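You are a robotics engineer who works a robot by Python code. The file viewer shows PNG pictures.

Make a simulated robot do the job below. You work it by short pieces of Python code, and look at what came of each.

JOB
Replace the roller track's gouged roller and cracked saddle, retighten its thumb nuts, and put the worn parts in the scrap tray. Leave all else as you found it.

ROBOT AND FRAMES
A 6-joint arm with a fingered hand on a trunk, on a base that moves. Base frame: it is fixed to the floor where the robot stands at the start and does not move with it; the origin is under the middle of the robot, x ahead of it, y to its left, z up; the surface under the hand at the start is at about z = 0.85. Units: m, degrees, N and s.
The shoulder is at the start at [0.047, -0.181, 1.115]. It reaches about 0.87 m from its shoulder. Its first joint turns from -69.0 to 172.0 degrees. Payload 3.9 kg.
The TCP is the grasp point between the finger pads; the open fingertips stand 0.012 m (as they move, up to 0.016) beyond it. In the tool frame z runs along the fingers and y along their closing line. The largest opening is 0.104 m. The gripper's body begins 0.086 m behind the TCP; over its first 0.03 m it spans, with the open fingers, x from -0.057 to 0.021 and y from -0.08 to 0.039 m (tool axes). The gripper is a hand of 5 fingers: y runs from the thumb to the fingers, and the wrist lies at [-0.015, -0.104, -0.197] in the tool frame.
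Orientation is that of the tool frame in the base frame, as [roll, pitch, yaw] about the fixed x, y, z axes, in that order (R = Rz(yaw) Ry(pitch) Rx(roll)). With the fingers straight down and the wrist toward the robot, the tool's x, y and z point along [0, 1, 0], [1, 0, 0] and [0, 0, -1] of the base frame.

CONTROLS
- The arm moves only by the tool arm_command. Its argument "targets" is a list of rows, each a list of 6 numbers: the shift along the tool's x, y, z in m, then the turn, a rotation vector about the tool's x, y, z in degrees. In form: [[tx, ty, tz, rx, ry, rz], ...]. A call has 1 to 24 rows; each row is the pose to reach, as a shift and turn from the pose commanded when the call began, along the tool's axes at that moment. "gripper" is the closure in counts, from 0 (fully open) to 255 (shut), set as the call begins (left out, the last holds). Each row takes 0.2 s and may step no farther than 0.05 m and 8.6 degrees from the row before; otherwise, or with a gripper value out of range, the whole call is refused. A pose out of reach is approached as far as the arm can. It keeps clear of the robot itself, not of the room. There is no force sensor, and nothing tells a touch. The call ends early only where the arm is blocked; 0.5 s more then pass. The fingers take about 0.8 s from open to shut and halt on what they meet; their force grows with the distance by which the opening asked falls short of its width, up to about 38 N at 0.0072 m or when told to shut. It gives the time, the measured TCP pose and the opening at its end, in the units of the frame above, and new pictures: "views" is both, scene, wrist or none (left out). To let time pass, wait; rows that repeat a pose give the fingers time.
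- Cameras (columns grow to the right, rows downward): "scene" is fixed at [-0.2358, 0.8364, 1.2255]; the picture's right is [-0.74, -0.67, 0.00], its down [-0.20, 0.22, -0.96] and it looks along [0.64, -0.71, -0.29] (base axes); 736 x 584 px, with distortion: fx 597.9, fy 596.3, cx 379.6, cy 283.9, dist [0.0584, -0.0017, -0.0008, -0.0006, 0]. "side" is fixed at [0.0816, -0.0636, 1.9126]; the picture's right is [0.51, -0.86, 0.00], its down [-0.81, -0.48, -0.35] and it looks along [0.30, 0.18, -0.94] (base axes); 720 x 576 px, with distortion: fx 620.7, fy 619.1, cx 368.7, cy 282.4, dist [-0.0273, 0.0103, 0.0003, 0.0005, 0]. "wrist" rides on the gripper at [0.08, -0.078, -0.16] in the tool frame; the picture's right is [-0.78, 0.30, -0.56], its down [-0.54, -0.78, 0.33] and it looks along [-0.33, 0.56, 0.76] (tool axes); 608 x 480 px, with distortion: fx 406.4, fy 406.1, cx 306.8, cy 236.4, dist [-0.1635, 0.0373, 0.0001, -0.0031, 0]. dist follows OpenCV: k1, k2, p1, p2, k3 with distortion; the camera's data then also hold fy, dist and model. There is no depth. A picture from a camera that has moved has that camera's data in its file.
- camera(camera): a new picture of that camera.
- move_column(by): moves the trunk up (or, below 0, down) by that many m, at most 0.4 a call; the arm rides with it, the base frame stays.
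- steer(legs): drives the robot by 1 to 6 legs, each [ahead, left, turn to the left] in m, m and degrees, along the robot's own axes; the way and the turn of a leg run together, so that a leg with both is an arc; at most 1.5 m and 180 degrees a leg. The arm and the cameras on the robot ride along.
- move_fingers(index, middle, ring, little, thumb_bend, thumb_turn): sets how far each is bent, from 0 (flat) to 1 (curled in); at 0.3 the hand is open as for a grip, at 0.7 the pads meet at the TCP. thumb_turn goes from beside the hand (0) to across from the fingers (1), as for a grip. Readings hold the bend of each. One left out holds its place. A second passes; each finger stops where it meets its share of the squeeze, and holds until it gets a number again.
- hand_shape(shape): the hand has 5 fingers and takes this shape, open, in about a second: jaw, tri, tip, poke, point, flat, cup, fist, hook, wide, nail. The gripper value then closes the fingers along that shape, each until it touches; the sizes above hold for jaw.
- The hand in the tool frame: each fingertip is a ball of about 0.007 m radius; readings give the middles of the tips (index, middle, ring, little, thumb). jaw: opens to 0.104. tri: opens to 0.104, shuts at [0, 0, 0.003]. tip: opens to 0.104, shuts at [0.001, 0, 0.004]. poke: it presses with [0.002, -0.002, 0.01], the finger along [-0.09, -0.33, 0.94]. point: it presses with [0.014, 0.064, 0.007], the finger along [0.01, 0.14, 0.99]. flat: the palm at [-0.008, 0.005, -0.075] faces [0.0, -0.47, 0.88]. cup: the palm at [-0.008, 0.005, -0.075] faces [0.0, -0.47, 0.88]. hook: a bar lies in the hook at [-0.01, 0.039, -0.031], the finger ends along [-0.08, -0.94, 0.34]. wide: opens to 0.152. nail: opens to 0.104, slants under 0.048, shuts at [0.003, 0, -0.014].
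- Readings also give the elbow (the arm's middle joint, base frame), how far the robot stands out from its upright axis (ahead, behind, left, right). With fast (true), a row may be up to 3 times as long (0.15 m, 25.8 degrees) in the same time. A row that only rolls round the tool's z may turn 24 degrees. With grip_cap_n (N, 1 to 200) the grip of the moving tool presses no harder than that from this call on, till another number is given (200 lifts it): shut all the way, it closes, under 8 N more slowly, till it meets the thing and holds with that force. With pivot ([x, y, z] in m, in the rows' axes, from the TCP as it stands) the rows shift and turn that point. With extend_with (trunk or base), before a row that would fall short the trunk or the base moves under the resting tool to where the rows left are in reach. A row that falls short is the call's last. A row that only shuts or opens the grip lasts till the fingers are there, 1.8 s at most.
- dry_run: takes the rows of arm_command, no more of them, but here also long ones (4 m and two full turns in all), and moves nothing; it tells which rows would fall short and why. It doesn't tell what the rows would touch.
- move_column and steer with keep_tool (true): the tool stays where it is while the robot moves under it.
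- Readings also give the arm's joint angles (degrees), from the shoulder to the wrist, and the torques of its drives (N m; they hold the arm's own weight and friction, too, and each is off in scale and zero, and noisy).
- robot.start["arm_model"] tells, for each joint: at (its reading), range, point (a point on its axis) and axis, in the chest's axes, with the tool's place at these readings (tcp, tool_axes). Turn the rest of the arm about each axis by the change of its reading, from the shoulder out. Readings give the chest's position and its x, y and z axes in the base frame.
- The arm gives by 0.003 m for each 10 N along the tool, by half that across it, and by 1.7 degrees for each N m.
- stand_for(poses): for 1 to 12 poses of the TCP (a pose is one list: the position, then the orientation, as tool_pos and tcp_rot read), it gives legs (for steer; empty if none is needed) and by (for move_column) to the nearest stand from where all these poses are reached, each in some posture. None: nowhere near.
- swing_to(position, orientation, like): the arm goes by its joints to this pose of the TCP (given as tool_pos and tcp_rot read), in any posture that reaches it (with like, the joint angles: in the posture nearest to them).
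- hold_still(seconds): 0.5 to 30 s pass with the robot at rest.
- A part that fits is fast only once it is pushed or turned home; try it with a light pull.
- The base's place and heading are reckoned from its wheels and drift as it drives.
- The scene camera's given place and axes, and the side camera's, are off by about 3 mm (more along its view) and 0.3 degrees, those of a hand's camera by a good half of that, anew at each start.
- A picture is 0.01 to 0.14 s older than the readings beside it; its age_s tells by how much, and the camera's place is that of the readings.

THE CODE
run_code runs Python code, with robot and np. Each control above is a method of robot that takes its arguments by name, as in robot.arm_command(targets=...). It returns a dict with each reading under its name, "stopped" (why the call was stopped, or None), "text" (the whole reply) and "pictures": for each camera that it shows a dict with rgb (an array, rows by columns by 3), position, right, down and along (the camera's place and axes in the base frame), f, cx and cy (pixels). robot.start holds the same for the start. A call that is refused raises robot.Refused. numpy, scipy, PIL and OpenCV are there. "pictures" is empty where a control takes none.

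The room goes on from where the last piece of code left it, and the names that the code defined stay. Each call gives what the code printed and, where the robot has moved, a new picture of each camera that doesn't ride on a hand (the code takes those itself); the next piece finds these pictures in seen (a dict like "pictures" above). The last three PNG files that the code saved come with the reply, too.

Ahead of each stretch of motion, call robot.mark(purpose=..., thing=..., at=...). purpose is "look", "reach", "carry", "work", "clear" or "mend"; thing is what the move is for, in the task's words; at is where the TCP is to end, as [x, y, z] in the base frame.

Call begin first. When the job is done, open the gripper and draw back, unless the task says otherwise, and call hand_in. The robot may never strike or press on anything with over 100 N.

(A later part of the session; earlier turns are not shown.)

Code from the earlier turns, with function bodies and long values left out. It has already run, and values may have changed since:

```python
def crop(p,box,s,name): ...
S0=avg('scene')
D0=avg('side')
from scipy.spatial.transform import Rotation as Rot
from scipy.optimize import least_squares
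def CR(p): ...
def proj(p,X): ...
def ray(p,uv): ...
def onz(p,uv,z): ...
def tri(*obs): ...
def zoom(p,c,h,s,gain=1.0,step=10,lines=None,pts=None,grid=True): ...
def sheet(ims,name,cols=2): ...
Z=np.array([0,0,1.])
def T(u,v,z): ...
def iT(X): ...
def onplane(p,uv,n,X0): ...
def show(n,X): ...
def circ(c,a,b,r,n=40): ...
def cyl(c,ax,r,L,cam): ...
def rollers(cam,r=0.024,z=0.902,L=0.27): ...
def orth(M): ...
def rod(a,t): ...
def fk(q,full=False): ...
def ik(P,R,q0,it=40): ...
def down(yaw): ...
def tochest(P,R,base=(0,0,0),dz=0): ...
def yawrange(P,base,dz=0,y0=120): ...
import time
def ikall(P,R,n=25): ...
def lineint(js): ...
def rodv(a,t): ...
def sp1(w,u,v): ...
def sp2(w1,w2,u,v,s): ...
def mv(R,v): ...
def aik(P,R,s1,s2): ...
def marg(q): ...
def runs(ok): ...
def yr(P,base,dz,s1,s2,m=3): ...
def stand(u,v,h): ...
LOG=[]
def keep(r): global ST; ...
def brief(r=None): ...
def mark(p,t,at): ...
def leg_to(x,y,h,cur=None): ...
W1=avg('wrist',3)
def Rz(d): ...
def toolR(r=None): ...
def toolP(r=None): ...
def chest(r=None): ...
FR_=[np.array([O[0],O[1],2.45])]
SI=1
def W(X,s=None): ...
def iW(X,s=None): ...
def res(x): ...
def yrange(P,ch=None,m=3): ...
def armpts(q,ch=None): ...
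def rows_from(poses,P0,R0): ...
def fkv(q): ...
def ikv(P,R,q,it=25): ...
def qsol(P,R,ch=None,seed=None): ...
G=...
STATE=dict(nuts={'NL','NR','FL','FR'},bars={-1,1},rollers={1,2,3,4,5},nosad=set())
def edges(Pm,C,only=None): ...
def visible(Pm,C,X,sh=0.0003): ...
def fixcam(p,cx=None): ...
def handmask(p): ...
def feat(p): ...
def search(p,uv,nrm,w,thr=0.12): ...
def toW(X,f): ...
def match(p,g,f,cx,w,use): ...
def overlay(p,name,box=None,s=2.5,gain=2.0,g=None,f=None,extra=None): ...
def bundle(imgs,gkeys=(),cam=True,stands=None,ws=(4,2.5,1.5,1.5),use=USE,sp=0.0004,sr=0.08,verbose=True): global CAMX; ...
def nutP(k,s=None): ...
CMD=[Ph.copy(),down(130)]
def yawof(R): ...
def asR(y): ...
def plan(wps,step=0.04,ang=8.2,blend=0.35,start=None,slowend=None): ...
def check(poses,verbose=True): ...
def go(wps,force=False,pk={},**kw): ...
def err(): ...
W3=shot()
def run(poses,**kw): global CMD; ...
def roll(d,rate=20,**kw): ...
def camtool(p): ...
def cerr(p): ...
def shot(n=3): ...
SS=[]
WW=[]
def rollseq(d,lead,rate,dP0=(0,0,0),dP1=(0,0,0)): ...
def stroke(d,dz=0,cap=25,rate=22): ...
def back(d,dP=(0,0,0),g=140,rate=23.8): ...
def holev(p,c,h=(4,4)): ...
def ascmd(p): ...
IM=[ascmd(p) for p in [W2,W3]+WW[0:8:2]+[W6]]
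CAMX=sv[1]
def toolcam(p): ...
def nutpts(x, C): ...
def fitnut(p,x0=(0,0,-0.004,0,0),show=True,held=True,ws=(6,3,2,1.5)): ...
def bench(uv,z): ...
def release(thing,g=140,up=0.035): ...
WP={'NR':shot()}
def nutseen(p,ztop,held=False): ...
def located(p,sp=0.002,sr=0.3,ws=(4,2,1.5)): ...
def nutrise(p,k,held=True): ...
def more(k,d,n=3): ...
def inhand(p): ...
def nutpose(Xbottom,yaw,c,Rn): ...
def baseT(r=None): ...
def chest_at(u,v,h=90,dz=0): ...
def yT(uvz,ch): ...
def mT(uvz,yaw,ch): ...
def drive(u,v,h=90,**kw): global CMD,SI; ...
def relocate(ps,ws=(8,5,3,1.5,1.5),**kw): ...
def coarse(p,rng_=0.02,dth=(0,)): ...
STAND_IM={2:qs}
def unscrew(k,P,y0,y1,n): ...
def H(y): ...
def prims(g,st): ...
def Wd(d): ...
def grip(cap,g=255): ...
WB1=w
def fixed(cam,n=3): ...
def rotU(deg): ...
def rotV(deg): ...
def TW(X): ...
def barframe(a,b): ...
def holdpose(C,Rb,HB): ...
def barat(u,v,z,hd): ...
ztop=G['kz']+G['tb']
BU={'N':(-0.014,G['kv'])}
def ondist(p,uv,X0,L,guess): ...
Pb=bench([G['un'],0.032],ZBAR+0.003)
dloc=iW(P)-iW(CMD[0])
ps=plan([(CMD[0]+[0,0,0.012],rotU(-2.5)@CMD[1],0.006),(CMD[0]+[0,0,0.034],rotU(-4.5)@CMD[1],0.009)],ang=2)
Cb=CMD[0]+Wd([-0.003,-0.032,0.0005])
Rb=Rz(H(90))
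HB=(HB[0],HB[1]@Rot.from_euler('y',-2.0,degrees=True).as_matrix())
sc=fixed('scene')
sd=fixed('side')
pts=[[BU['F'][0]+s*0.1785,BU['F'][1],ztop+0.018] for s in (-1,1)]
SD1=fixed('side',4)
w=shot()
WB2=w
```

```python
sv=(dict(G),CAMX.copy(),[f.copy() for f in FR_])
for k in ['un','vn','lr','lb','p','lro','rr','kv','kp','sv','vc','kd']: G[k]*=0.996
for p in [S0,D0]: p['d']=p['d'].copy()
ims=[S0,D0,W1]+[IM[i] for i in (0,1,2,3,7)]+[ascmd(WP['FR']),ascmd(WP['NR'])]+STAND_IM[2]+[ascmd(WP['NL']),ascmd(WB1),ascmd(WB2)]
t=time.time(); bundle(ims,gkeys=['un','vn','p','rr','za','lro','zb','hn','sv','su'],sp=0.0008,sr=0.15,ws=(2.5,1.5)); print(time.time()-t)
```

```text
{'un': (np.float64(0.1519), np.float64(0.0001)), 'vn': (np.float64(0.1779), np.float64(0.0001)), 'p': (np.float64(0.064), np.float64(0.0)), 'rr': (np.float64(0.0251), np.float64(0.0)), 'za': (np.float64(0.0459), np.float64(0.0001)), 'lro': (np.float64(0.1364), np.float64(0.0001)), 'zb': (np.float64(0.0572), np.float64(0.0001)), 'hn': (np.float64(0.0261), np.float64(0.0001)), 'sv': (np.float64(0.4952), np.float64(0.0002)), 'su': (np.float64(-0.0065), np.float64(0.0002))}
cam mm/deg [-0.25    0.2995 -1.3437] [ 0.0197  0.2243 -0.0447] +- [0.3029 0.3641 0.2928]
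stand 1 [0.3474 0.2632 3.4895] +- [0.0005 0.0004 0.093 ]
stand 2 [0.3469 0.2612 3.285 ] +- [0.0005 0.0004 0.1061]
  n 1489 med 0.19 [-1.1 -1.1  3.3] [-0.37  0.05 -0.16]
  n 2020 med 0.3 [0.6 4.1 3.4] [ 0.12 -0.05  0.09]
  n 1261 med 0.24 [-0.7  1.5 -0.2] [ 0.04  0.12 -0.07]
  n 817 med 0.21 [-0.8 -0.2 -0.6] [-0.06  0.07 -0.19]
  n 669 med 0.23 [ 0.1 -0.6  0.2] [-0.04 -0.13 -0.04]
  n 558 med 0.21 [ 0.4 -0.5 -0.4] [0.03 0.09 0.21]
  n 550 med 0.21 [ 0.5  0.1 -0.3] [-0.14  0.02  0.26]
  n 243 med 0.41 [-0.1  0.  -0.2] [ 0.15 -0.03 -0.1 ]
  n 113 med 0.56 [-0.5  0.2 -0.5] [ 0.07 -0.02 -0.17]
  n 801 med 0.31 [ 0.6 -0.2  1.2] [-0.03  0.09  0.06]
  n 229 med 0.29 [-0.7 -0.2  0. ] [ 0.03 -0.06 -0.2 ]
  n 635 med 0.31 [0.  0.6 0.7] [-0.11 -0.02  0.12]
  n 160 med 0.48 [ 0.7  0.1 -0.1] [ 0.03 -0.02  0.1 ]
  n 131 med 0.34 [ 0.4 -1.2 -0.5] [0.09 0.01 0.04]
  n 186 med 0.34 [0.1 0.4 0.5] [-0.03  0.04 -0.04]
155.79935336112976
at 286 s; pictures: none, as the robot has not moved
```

```python
for ur,vr in [(-0.46,-0.50),(-0.46,-0.53),(-0.46,-0.56)]:
    ch=chest_at(ur,vr); print('stand',ur,vr)
    for n,X in [('r4',(0,-.064,.055)),('r4 up',(0,-.064,.14)),('groove12',(0,.096,.09)),('gr up',(0,.096,.14)),('r2',(0,.064,.055)),('sad',(-.152,-.064,.055)),('sad up',(-.152,-.064,.11))]:
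        print('   ',n,yT(X,ch))
c0=np.array(LOG[0]['chest position'])-[-0.0003,-0.0028,0]; A0=Rz(-0.2)@orth(np.array(LOG[0]['chest axes']).T)
b=ST['robot x, y, heading']; c1=Rz(-b[2])@(np.mean([r['chest position'] for r in LOG[-30:]],0)-[b[0],b[1],0]); A1=Rz(-b[2])@chest()[1]; print(c0,c1)
def chest_at(u,v,h=90,dz=0):
    t=-dz/(c1[2]-c0[2]); c=c1+(c0-c1)*t; A=A1@Rot.from_rotvec(Rot.from_matrix(A1.T@A0).as_rotvec()*t).as_matrix(); Rb=Rz(h+FR_[SI][2])
    return W([u,v,0])+Rb@c,Rb@A
sd=SD1
for uv,z in [((652.8,242.6),0),((668.3,245.6),0),((659,228.3),0.03),((675.7,231.2),0.03),((675.3,239),0.03),((659,236.7),0.03)]: print(onz(sd,uv,z))
for uv in [(447,358),(534,404),(538,182),(617,217)]: print('tray',onz(sd,uv,0.055))
SP=(0.395,-0.566)
for dz in (0,-0.06,-0.12):
  for h,vr in [(90,-0.85),(80,-0.80),(70,-0.75),(70,-0.85),(60,-0.70),(50,-0.60),(50,-0.7),(40,-0.55),(30,-0.5)]:
    ch=chest_at(-0.46,vr,h,dz); print(dz,h,vr,'spare',yT(SP+(0.027,),ch),'|',yT(SP+(0.10,),ch),'| tray',yT((0.17,-0.387,0.035),ch),'|',yT((0.17,-0.387,0.12),ch))
```

```text
stand -0.46 -0.5
    r4 -90..-85,65..275
    r4 up 95..175,185..190,200..265
    groove12 85..215
    gr up 75..220
    r2 75..225
    sad -90..-85,75..275
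    sad up 90..270
stand -0.46 -0.53
    r4 50..270
    r4 up 85..260
    groove12 100..200
    gr up 95..210
    r2 90..210
    sad -90..-85,70..275
    sad up 85..265
stand -0.46 -0.56
    r4 35..255
    r4 up 70..260
    groove12 120..180
    gr up 110..190
    r2 105..195
    sad -90..-85,65..275
    sad up 80..265
[ 0.0095 -0.0012  1.1191] [-0.031  -0.0078  1.3124]
[ 0.3785 -0.5551  0.    ]
[ 0.3866 -0.5831  0.    ]
[ 0.3927 -0.5487  0.03  ]
[ 0.4018 -0.578   0.03  ]
[ 0.3863 -0.5824  0.03  ]
[ 0.3764 -0.5543  0.03  ]
tray [-0.0197 -0.3095  0.055 ]
tray [-0.0218 -0.4669  0.055 ]
tray [ 0.3597 -0.3135  0.055 ]
tray [ 0.3613 -0.4679  0.055 ]
0 90 -0.85 spare  | 100..120 | tray 65..195 | 55..210
0 80 -0.8 spare  | 90..125 | tray 60..200 | 45..210
0 70 -0.75 spare  | 90..120 | tray 55..200 | 40..215
0 70 -0.85 spare  |  | tray 110..160 | 85..180
0 60 -0.7 spare  |  | tray 50..200 | 35..215
0 50 -0.6 spare  | 90..105 | tray 25..210 | 10..225,370..395
0 50 -0.7 spare  |  | tray 70..185 | 55..200
0 40 -0.55 spare  |  | tray 25..205,390..395 | 10..220,370..395
0 30 -0.5 spare  |  | tray 25..195,385..395 | 10..210,370..395
-0.06 90 -0.85 spare 95..120 | 75..135 | tray 50..205 | 40..215
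-0.06 80 -0.8 spare 85..125 | 70..140 | tray 45..215 | 35..220
-0.06 70 -0.75 spare 85..125 | 70..140 | tray 35..215 | 25..225
-0.06 70 -0.85 spare  |  | tray 85..180 | 75..190
-0.06 60 -0.7 spare 90..115 | 70..135 | tray 30..215 | 20..225,380..395
-0.06 50 -0.6 spare 80..115 | 60..130 | tray 10..230,370..395 | 40..220
-0.06 50 -0.7 spare  |  | tray 50..200 | 40..210
-0.06 40 -0.55 spare  | 75..110 | tray 10..220,370..395 | 30..210,390..395
-0.06 30 -0.5 spare  |  | tray 10..215,370..395 | 20..210,380..395
-0.12 90 -0.85 spare 75..135 | 70..90 | tray 40..220 | 35..45,55..145,170..220
-0.12 80 -0.8 spare 65..140 | 60..145 | tray 30..225 | 65..230
-0.12 70 -0.75 spare 65..140 | 55..145 | tray 25..230,385..395 | 65..225
-0.12 70 -0.85 spare  | 105..115 | tray 70..195 | 65..200
-0.12 60 -0.7 spare 65..135 | 55..145 | tray 20..230,380..395 | 55..215
-0.12 50 -0.6 spare 55..135 | 50..140 | tray 40..220 | 60..205
-0.12 50 -0.7 spare 90..115 | 75..125 | tray 35..215 | 30..220
-0.12 40 -0.55 spare 65..120 | 60..125 | tray 30..215,390..395 | 50..195
-0.12 30 -0.5 spare  | 80..100 | tray 15..210,375..395 | 40..185
at 286 s; pictures: none, as the robot has not moved
```

```python
tc=toolcam(W3); ex=np.array([1.,0,0])
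for n,uv,x in [('index DIP',(306.3,220),0.016),('index PIP',(337,192.5),0.0165),('thumb IP',(270.5,386.5),0.0095)]:
    print(n,onplane(tc,uv,ex,ex*x))
print(W3['st']['fingertips'])
def tipcirc(cam,c,r):
    d=c-cam['position']; d/=np.linalg.norm(d); a=np.cross(d,Z); a/=np.linalg.norm(a); return circ(c,a,np.cross(d,a),r)
zoom(tc,(310,300),(110,130),5,2.5,grid=False,lines=[tipcirc(tc,np.array(W3['st']['fingertips'][i]),0.007) for i in (0,1,4)]).save('a.png')
s=SS[0]; zoom(s,(500,280),(40,36),14,2.2).save('b.png'); print(WW[0]['st']['fingertips'])
```

```text
index DIP [ 0.016   0.0417 -0.0077]
index PIP [ 0.0165  0.0471 -0.0313]
thumb IP [ 0.0095 -0.0432 -0.0192]
[[0.0083, 0.0337, 0.0042], [-0.0091, 0.0331, 0.0035], [-0.0252, -0.0066, -0.0547], [-0.0374, -0.0078, -0.0624], [0.0003, -0.0343, 0.0029]]
[[0.0084, 0.0301, 0.0038], [-0.01, 0.0307, 0.0038], [-0.025, -0.0071, -0.0549], [-0.0363, -0.0078, -0.0618], [-0.0011, -0.0315, 0.003]]
at 286 s; pictures: a.png, b.png
```

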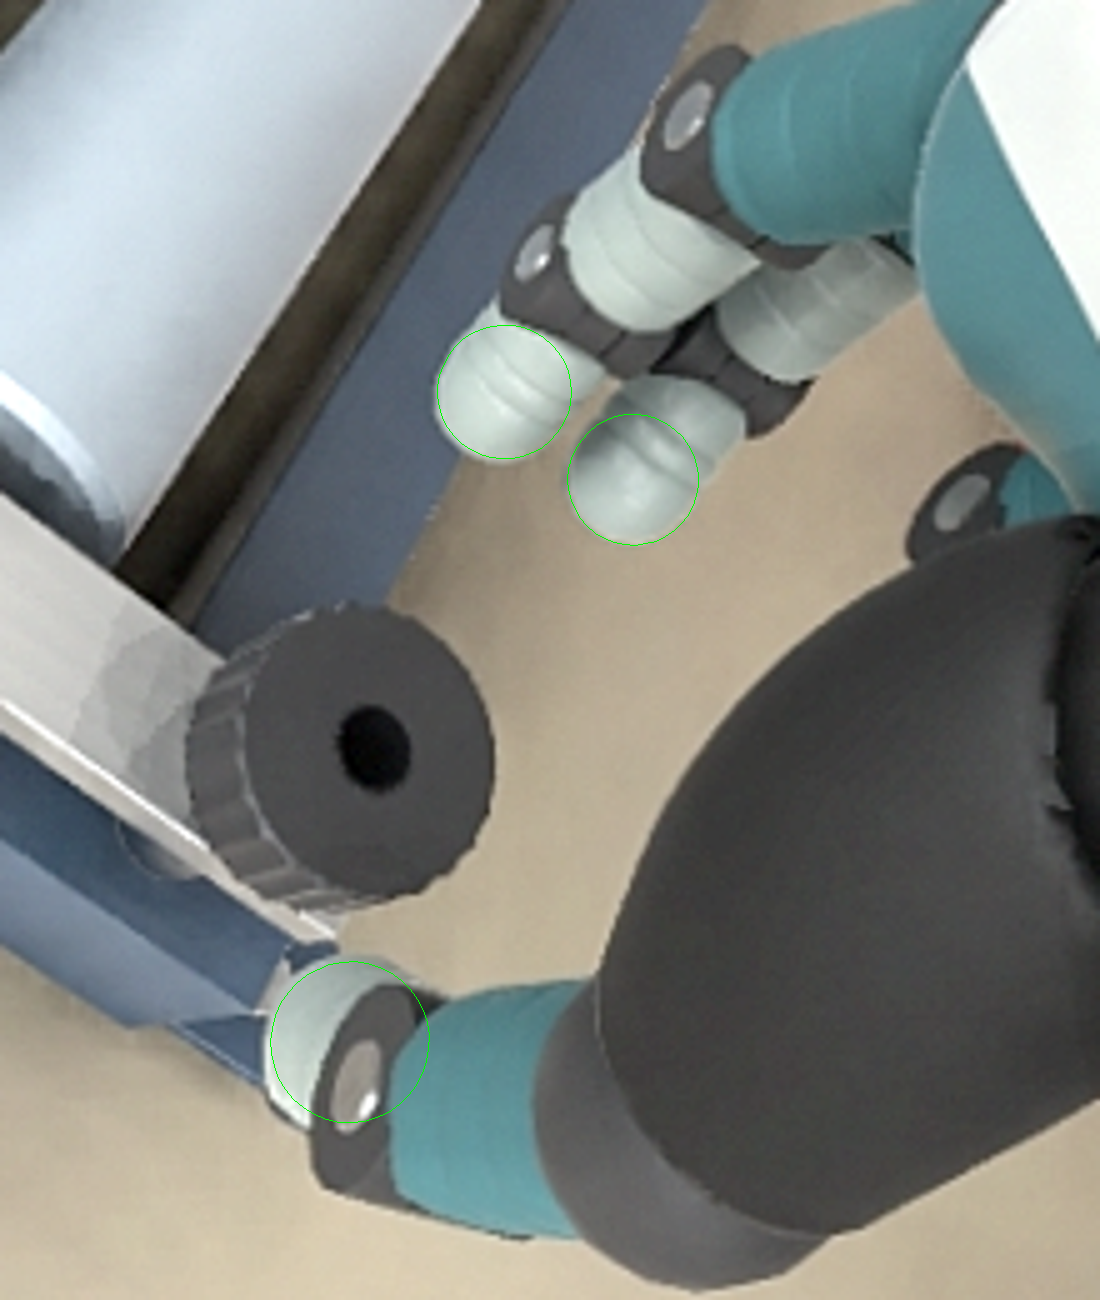

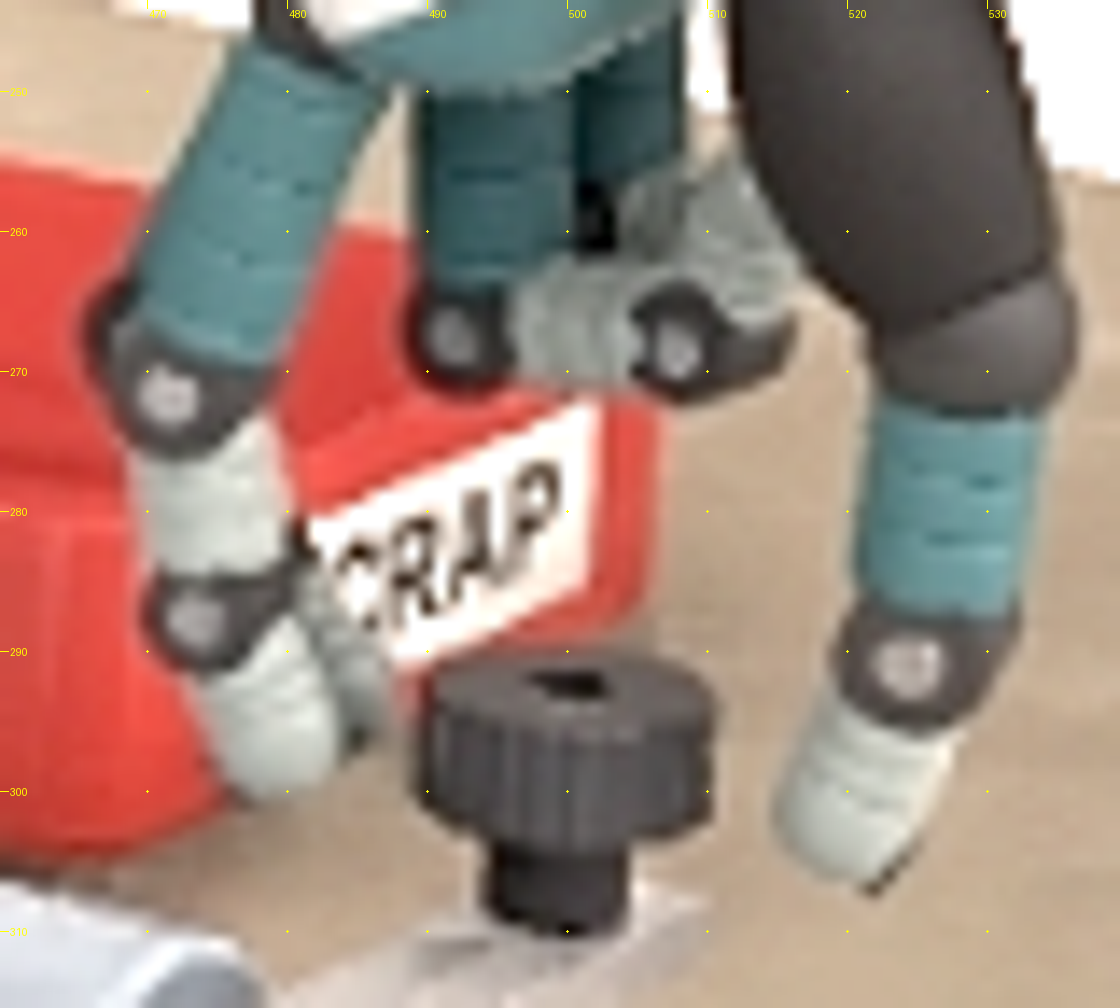

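```python
b=baseT(); dv=-0.52-b[1]
mark('reach','fourth roller',bench([0,-0.064],0.055))
go([(bench([-0.04,0.31],0.115),H(180)),(bench([0.0,-0.064-dv],0.118),H(180))],gripper=128)
drive(-0.46,-0.52); w=shot(); coarse(w,0.012); qs=relocate([w],ws=(3,1.5,1.5)); STAND_IM[SI]=qs; overlay(ascmd(w),'a.png',(0,0,608,480),2); print(iW(CMD[0]),baseT(),ST['fingertips'])
```

```text
rows 7 min margin 38.5 at 6 max dq 10.0 lowest elbow [-0.0853 -0.151   1.0755]
leg [-0.228 -0.002 -0.515]
{} None base [-0.4554 -0.525  90.615 ] err (array([-1.4, -0.5,  0.4]), array([-0.19, -0.21, -0.09]))
coarse 0.374 [-0.001 -0.001  0.   ]
{}
cam mm/deg [-0.25    0.2995 -1.3437] [ 0.0197  0.2243 -0.0447] +- [2. 2. 2.]
stand 3 [0.3461 0.2599 3.504 ] +- [0.0007 0.0005 0.1232]
  n 487 med 0.33 [ 0. -0. -0.] [-0.12 -0.08 -0.05]
shift [ 0.0002 -0.0002  0.219 ]
[ 0.007  -0.0671  0.968 ] [-0.4565 -0.5221 90.396 ] [[0.0092, 0.033, 0.0047], [-0.0088, 0.0329, 0.0041], [-0.0252, -0.0075, -0.055], [-0.0365, -0.0079, -0.0624], [-0.0009, -0.0344, 0.0026]]
at 291 s; pictures: scene, side, a.png
```

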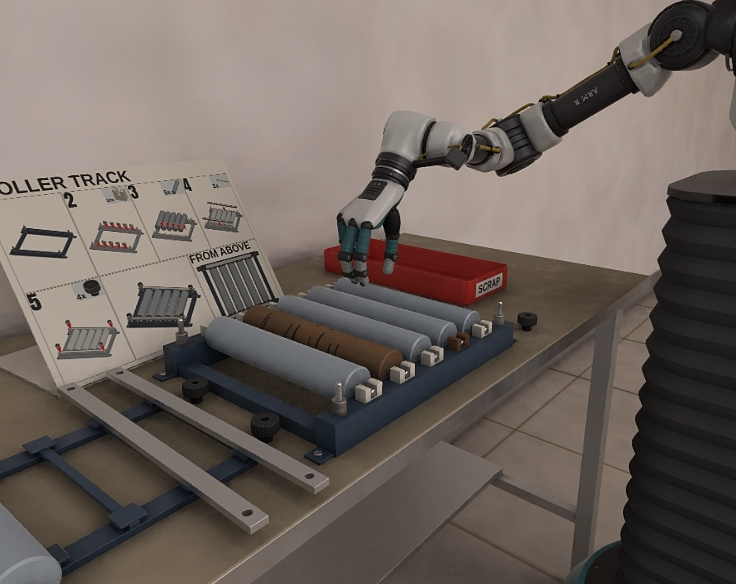

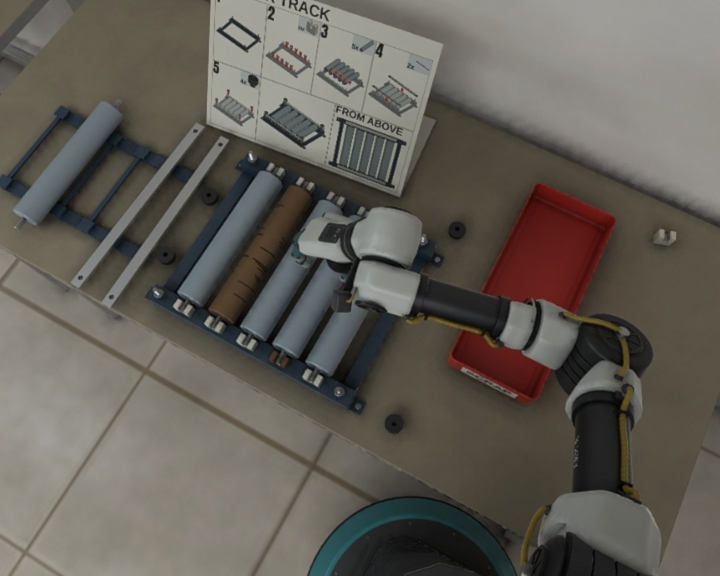

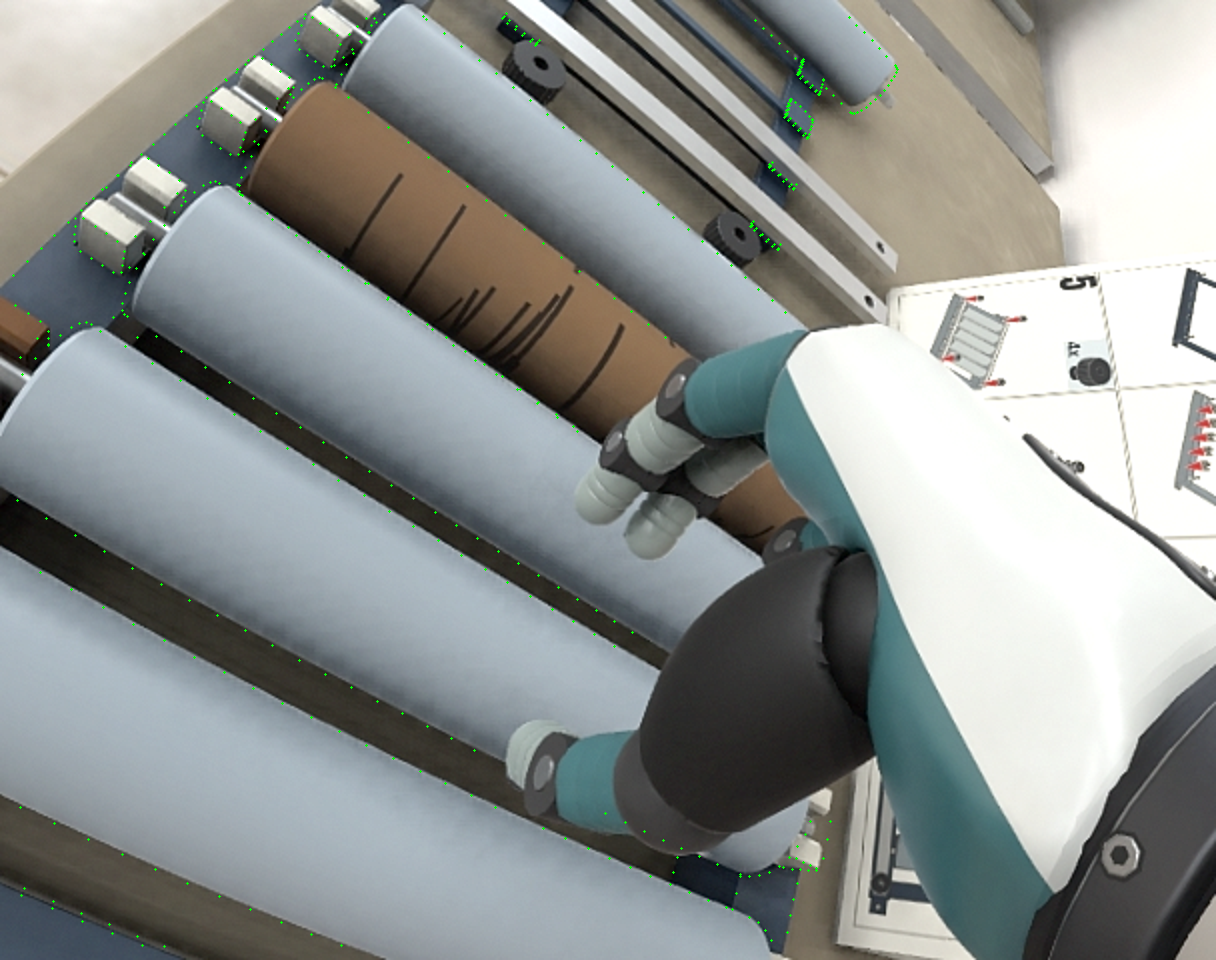

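```python
Pr=bench([0,-0.0635],0.0545)
go([(Pr+[0,0,0.025],H(180)),(Pr,H(180),0.008)],gripper=134); brief(); print(ST['fingertips'])
w=shot(); P,R,c=located(w); print(iW(P)-iW(CMD[0])); crop(w,(100,130,500,480),3,'a.png'); sc=fixed('scene'); zoom(sc,proj(sc,[0,-0.064,0.07]),40,10,1.6).save('b.png')
```

```text
rows 6 min margin 40.1 at 0 max dq 5.0 lowest elbow [-0.0377 -0.4777  1.0837]
t 293.1 stop None pos [0.3489, 0.1964, 0.9088] rot [179.2, 0.5, -176.8] w 0.0484 
  q [0.3, 46.5, 0.0, 99.9, 41.2, -59.4, 8.4] tq [4.46, 6.01, -0.4, 3.15, -0.41, 0.55, 0.16] base [-0.0776, -0.289, 93.9] chest [-0.0735, -0.3187, 1.3131]
[[0.0095, 0.0318, 0.0046], [-0.0089, 0.0272, 0.0033], [-0.0252, -0.0075, -0.055], [-0.0365, -0.0079, -0.0624], [-0.0001, -0.033, 0.0033]]
[-0.0003  0.0004 -0.0011]
at 293 s; pictures: scene, side, a.png, b.png
```

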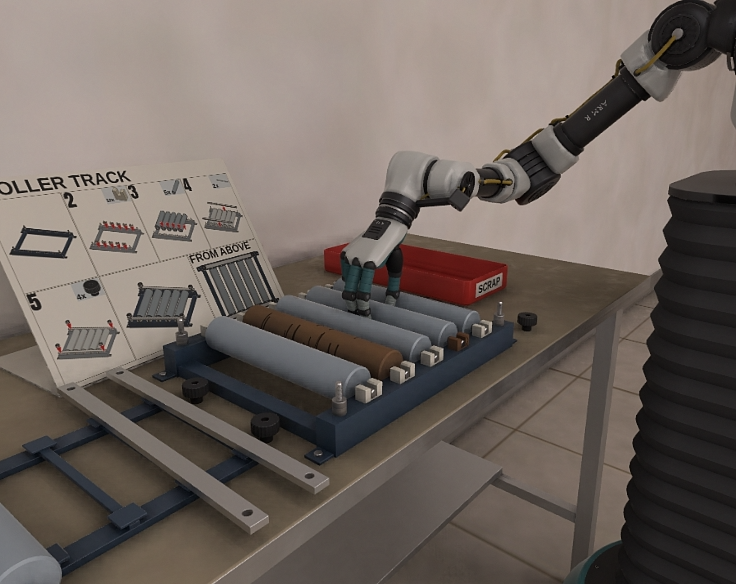

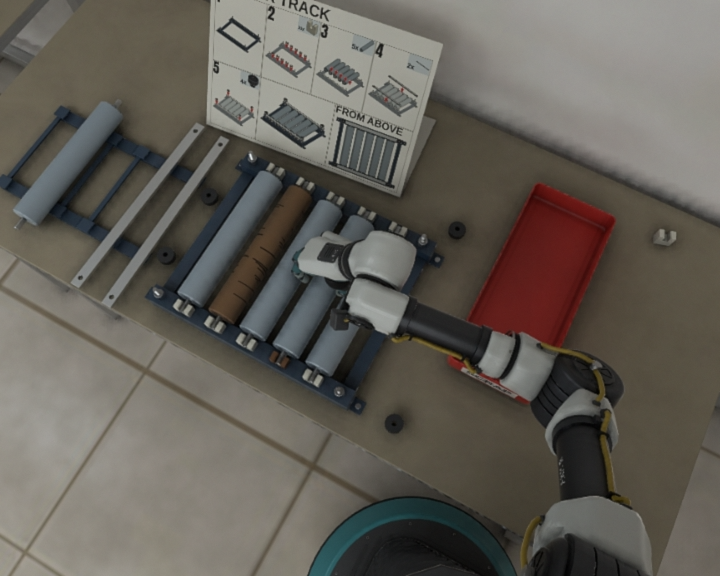

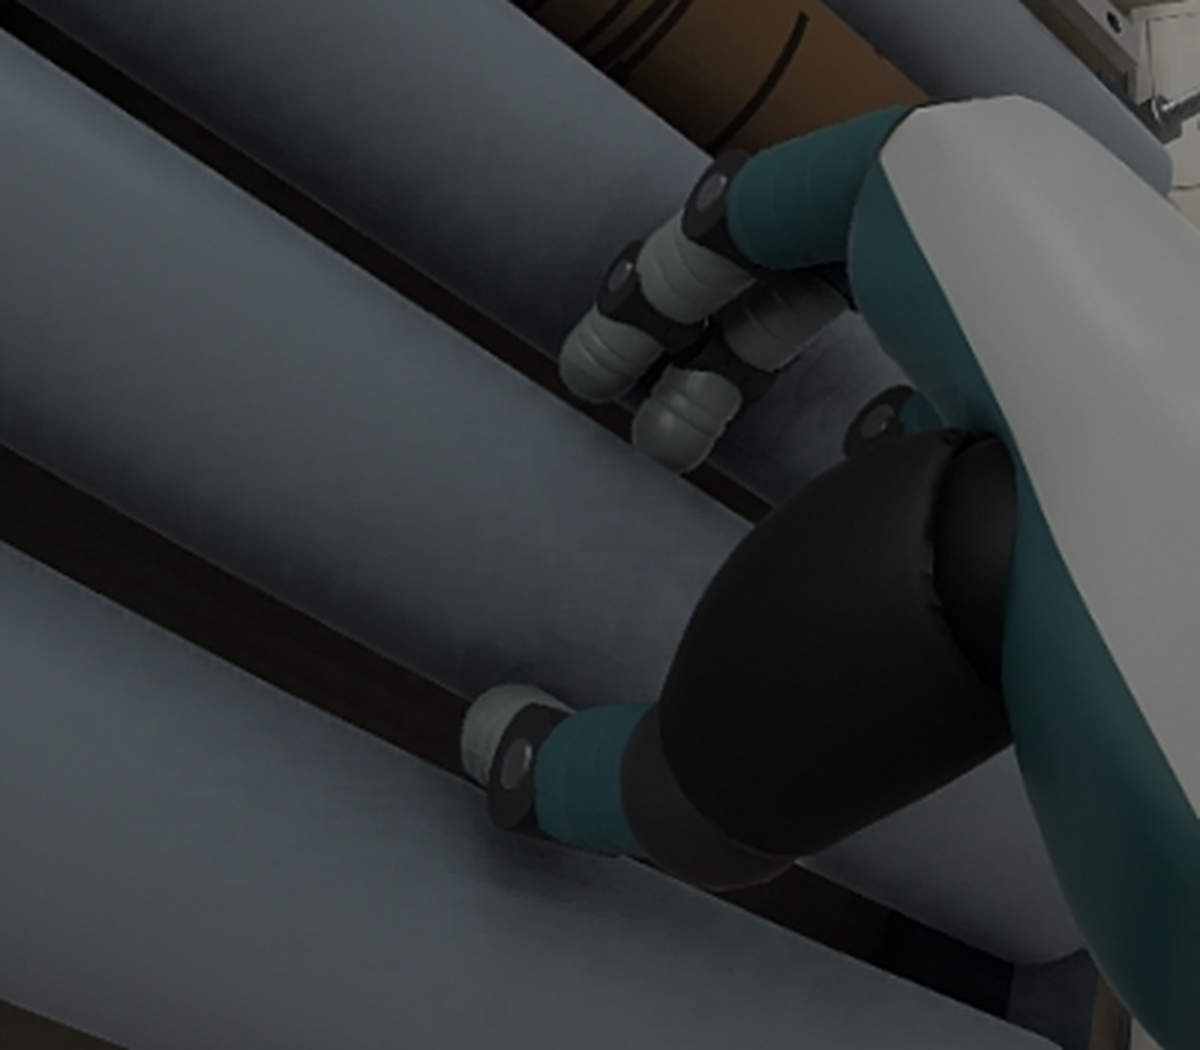

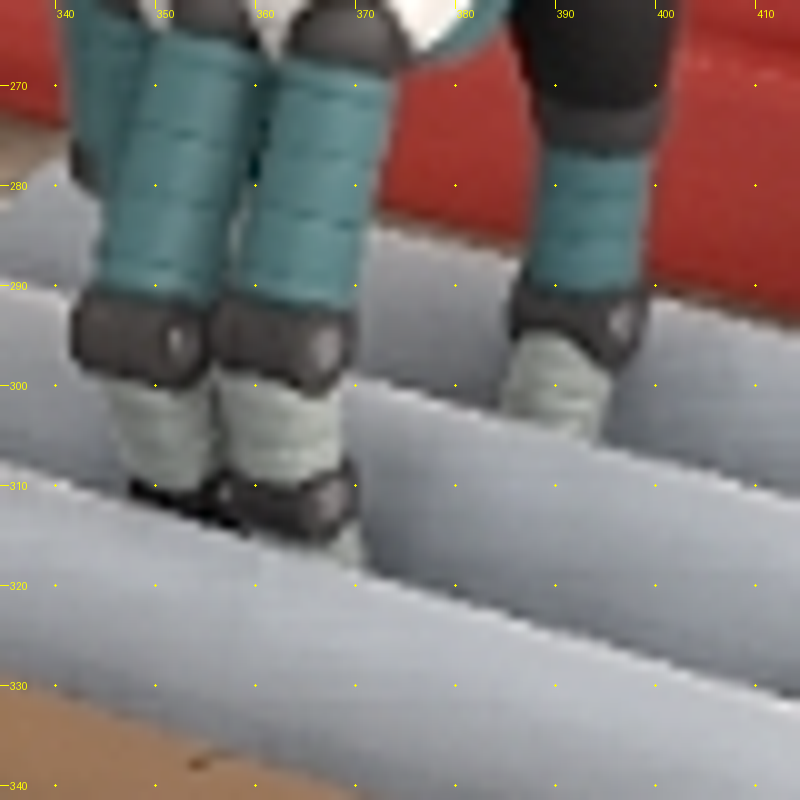

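```python
def rollerfit(p,x0=(0,0.011,0,0),show=True):
    # roller axis in the tool frame: y, z at the TCP, and its slopes dy/dx, dz/dx
    q=toolcam(p); C=q['position']; xs=np.linspace(0.012,0.125,40); x=np.array(x0,float); r=G['rr']
    def pts(x):
        a=np.array([1,x[2],x[3]]); a/=np.linalg.norm(a); c=np.array([0,x[0],x[1]]); e=C-c; e-=(e@a)*a; D=np.linalg.norm(e); e/=D; al=r/D; f=np.cross(a,e)
        return np.vstack([c+r*(al*e+s*np.sqrt(1-al*al)*f)+xs[:,None]*a for s in (-1,1)]),a
    for w in (8,4,2):
        X,a=pts(x); uv=proj(q,X); k=(uv[:,0]>8)&(uv[:,1]>8)&(uv[:,1]<470); k[k]&=p['mask'][uv[k,1].astype(int),uv[k,0].astype(int)]==0; idx=np.where(k)[0]
        t=proj(q,X[idx]+1e-4*a)-uv[idx]; t/=np.linalg.norm(t,axis=1,keepdims=True); nr=np.stack([-t[:,1],t[:,0]],1)
        off,ok=search(q,uv[idx],nr,w,0.15); m=(uv[idx]+off[:,None]*nr)[ok]; idx=idx[ok]; nr=nr[ok]
        s=least_squares(lambda x:np.r_[((proj(q,pts(x)[0][idx])-m)*nr).sum(1),x[2:]/0.05],x,loss='cauchy',f_scale=0.5,x_scale=[1e-3,1e-3,.01,.01]); x=s.x
    X,a=pts(x); im=zoom(q,(200,240),(200,200),2.5,2,grid=False,lines=[X[:40],X[40:]]) if show else None
    print('roller in tool y,z mm',(x[:2]*1e3).round(1),'yaw,pitch deg',np.degrees(x[2:]).round(2),'n',len(idx),'med',np.median(np.abs(s.fun)).round(2)); return x,im
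x,im1=rollerfit(w,(0,0.013,0,0))
grip(24); brief(); print(ST['fingertips']); w=shot(); x,im2=rollerfit(w,(0,0.012,0,0)); sheet([im1,im2],'a.png')
```

```text
roller in tool y,z mm [-1.8 14. ] yaw,pitch deg [-0.02 -0.39] n 76 med 0.05
t 294.7 stop None pos [0.3487, 0.1966, 0.9089] rot [179.5, 0.2, -176.4] w 0.0377 
  q [0.5, 46.7, 0.0, 99.7, 41.8, -59.7, 8.0] tq [4.02, 6.41, -0.32, 1.74, -0.4, -0.03, 0.15] base [-0.0776, -0.2889, 93.9] chest [-0.0747, -0.3179, 1.3121]
[[0.0076, 0.0257, 0.0039], [-0.0089, 0.0252, 0.0041], [-0.0252, -0.0068, -0.0626], [-0.0352, -0.0084, -0.0683], [0.0001, -0.0291, 0.0023]]
roller in tool y,z mm [-1.7 14. ] yaw,pitch deg [ 0.19 -0.28] n 76 med 0.06
at 295 s; pictures: scene, side, a.png
```

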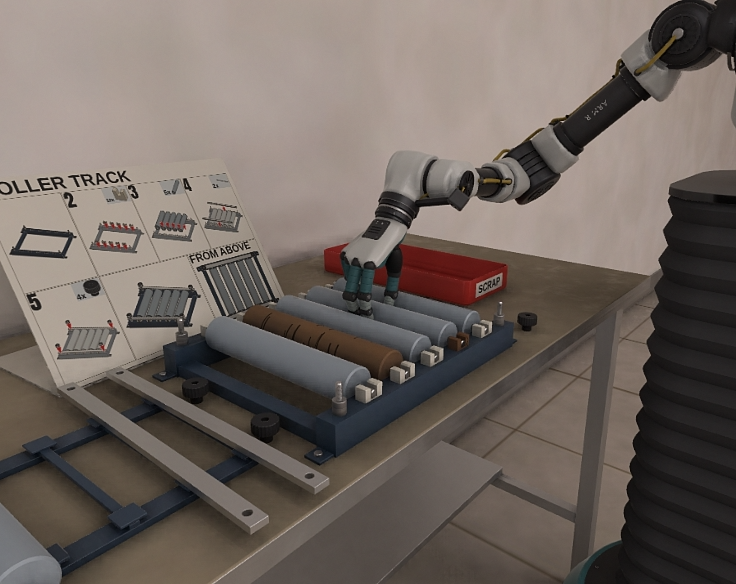

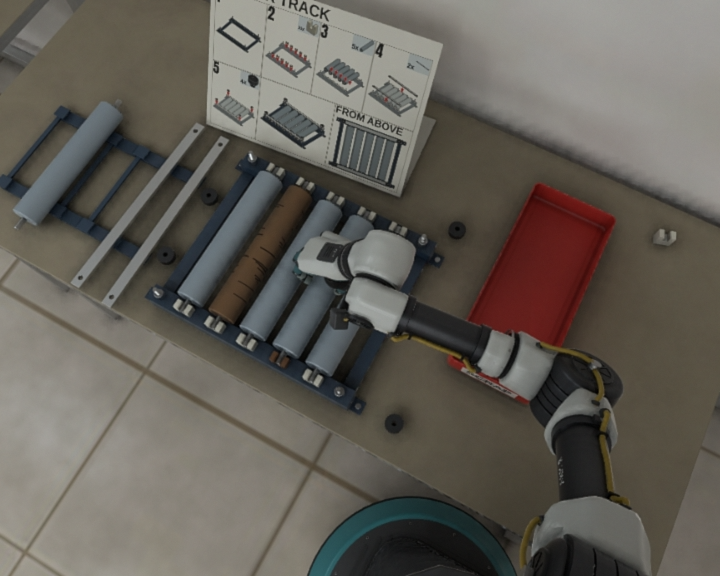

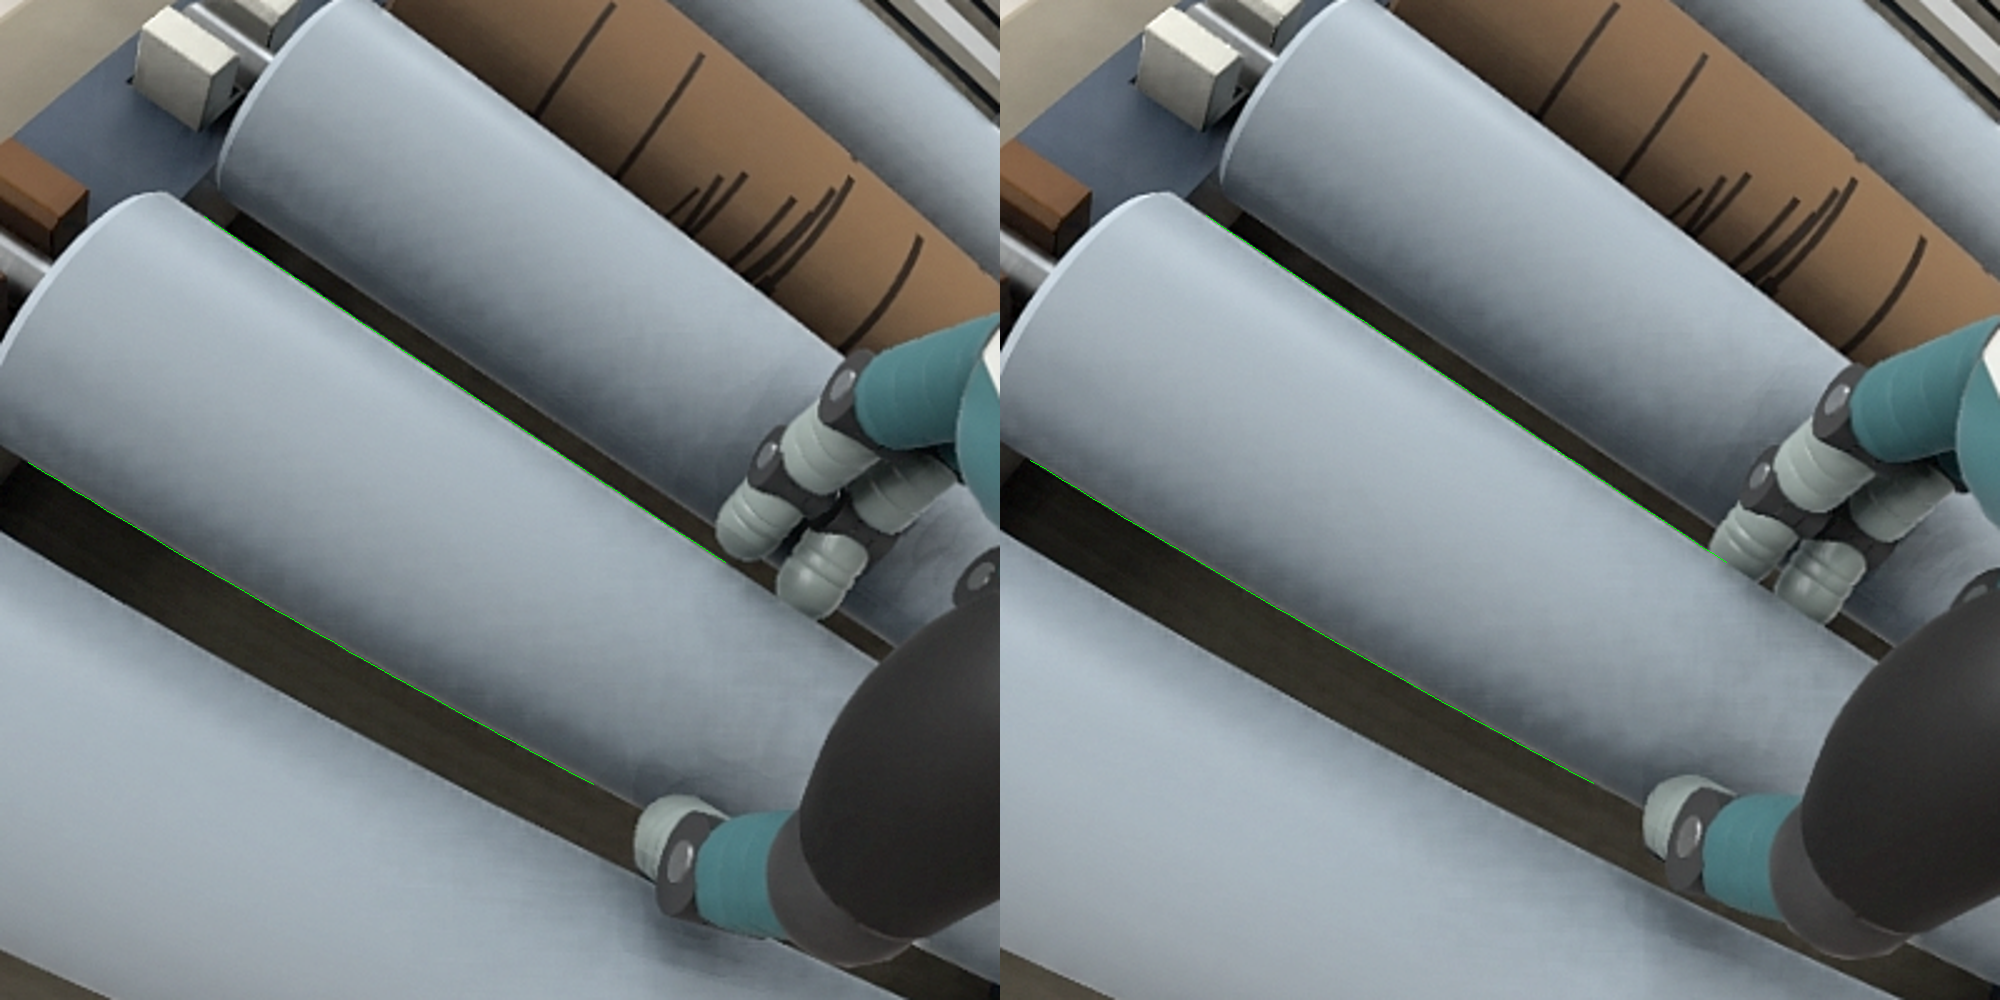

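```python
mark('carry','fourth roller',bench([0,0.096],0.095))
go([(CMD[0]+[0,0,0.0175],CMD[1],0.005)]); brief(); print(ST['fingertips']); w=shot(); x,im2=rollerfit(w,(-0.0017,0.015,0,0)); 
sc=fixed('scene'); sheet([im2,zoom(sc,(420,320),(70,70),7,1.6)],'a.png')
```

```text
rows 5 min margin 44.3 at 4 max dq 2.0 lowest elbow [-0.0385 -0.4776  1.0848]
t 296.2 stop None pos [0.3497, 0.2006, 0.9249] rot [179.9, 0.3, -176.6] w 0.0175 
  q [1.1, 48.6, 0.0, 101.2, 43.1, -61.5, 9.6] tq [4.06, 7.48, -0.72, 3.48, -0.48, -0.32, 0.16] base [-0.0776, -0.2889, 93.9] chest [-0.0726, -0.3147, 1.3116]
[[0.0084, 0.0106, 0.0016], [-0.0087, 0.009, -0.0012], [-0.0252, -0.0031, -0.0648], [-0.0371, -0.0055, -0.0702], [0.002, 0.0008, -0.0033]]
roller in tool y,z mm [-3.7  9.3] yaw,pitch deg [-0.29  1.38] n 39 med 0.15
at 296 s; pictures: scene, side, a.png
```

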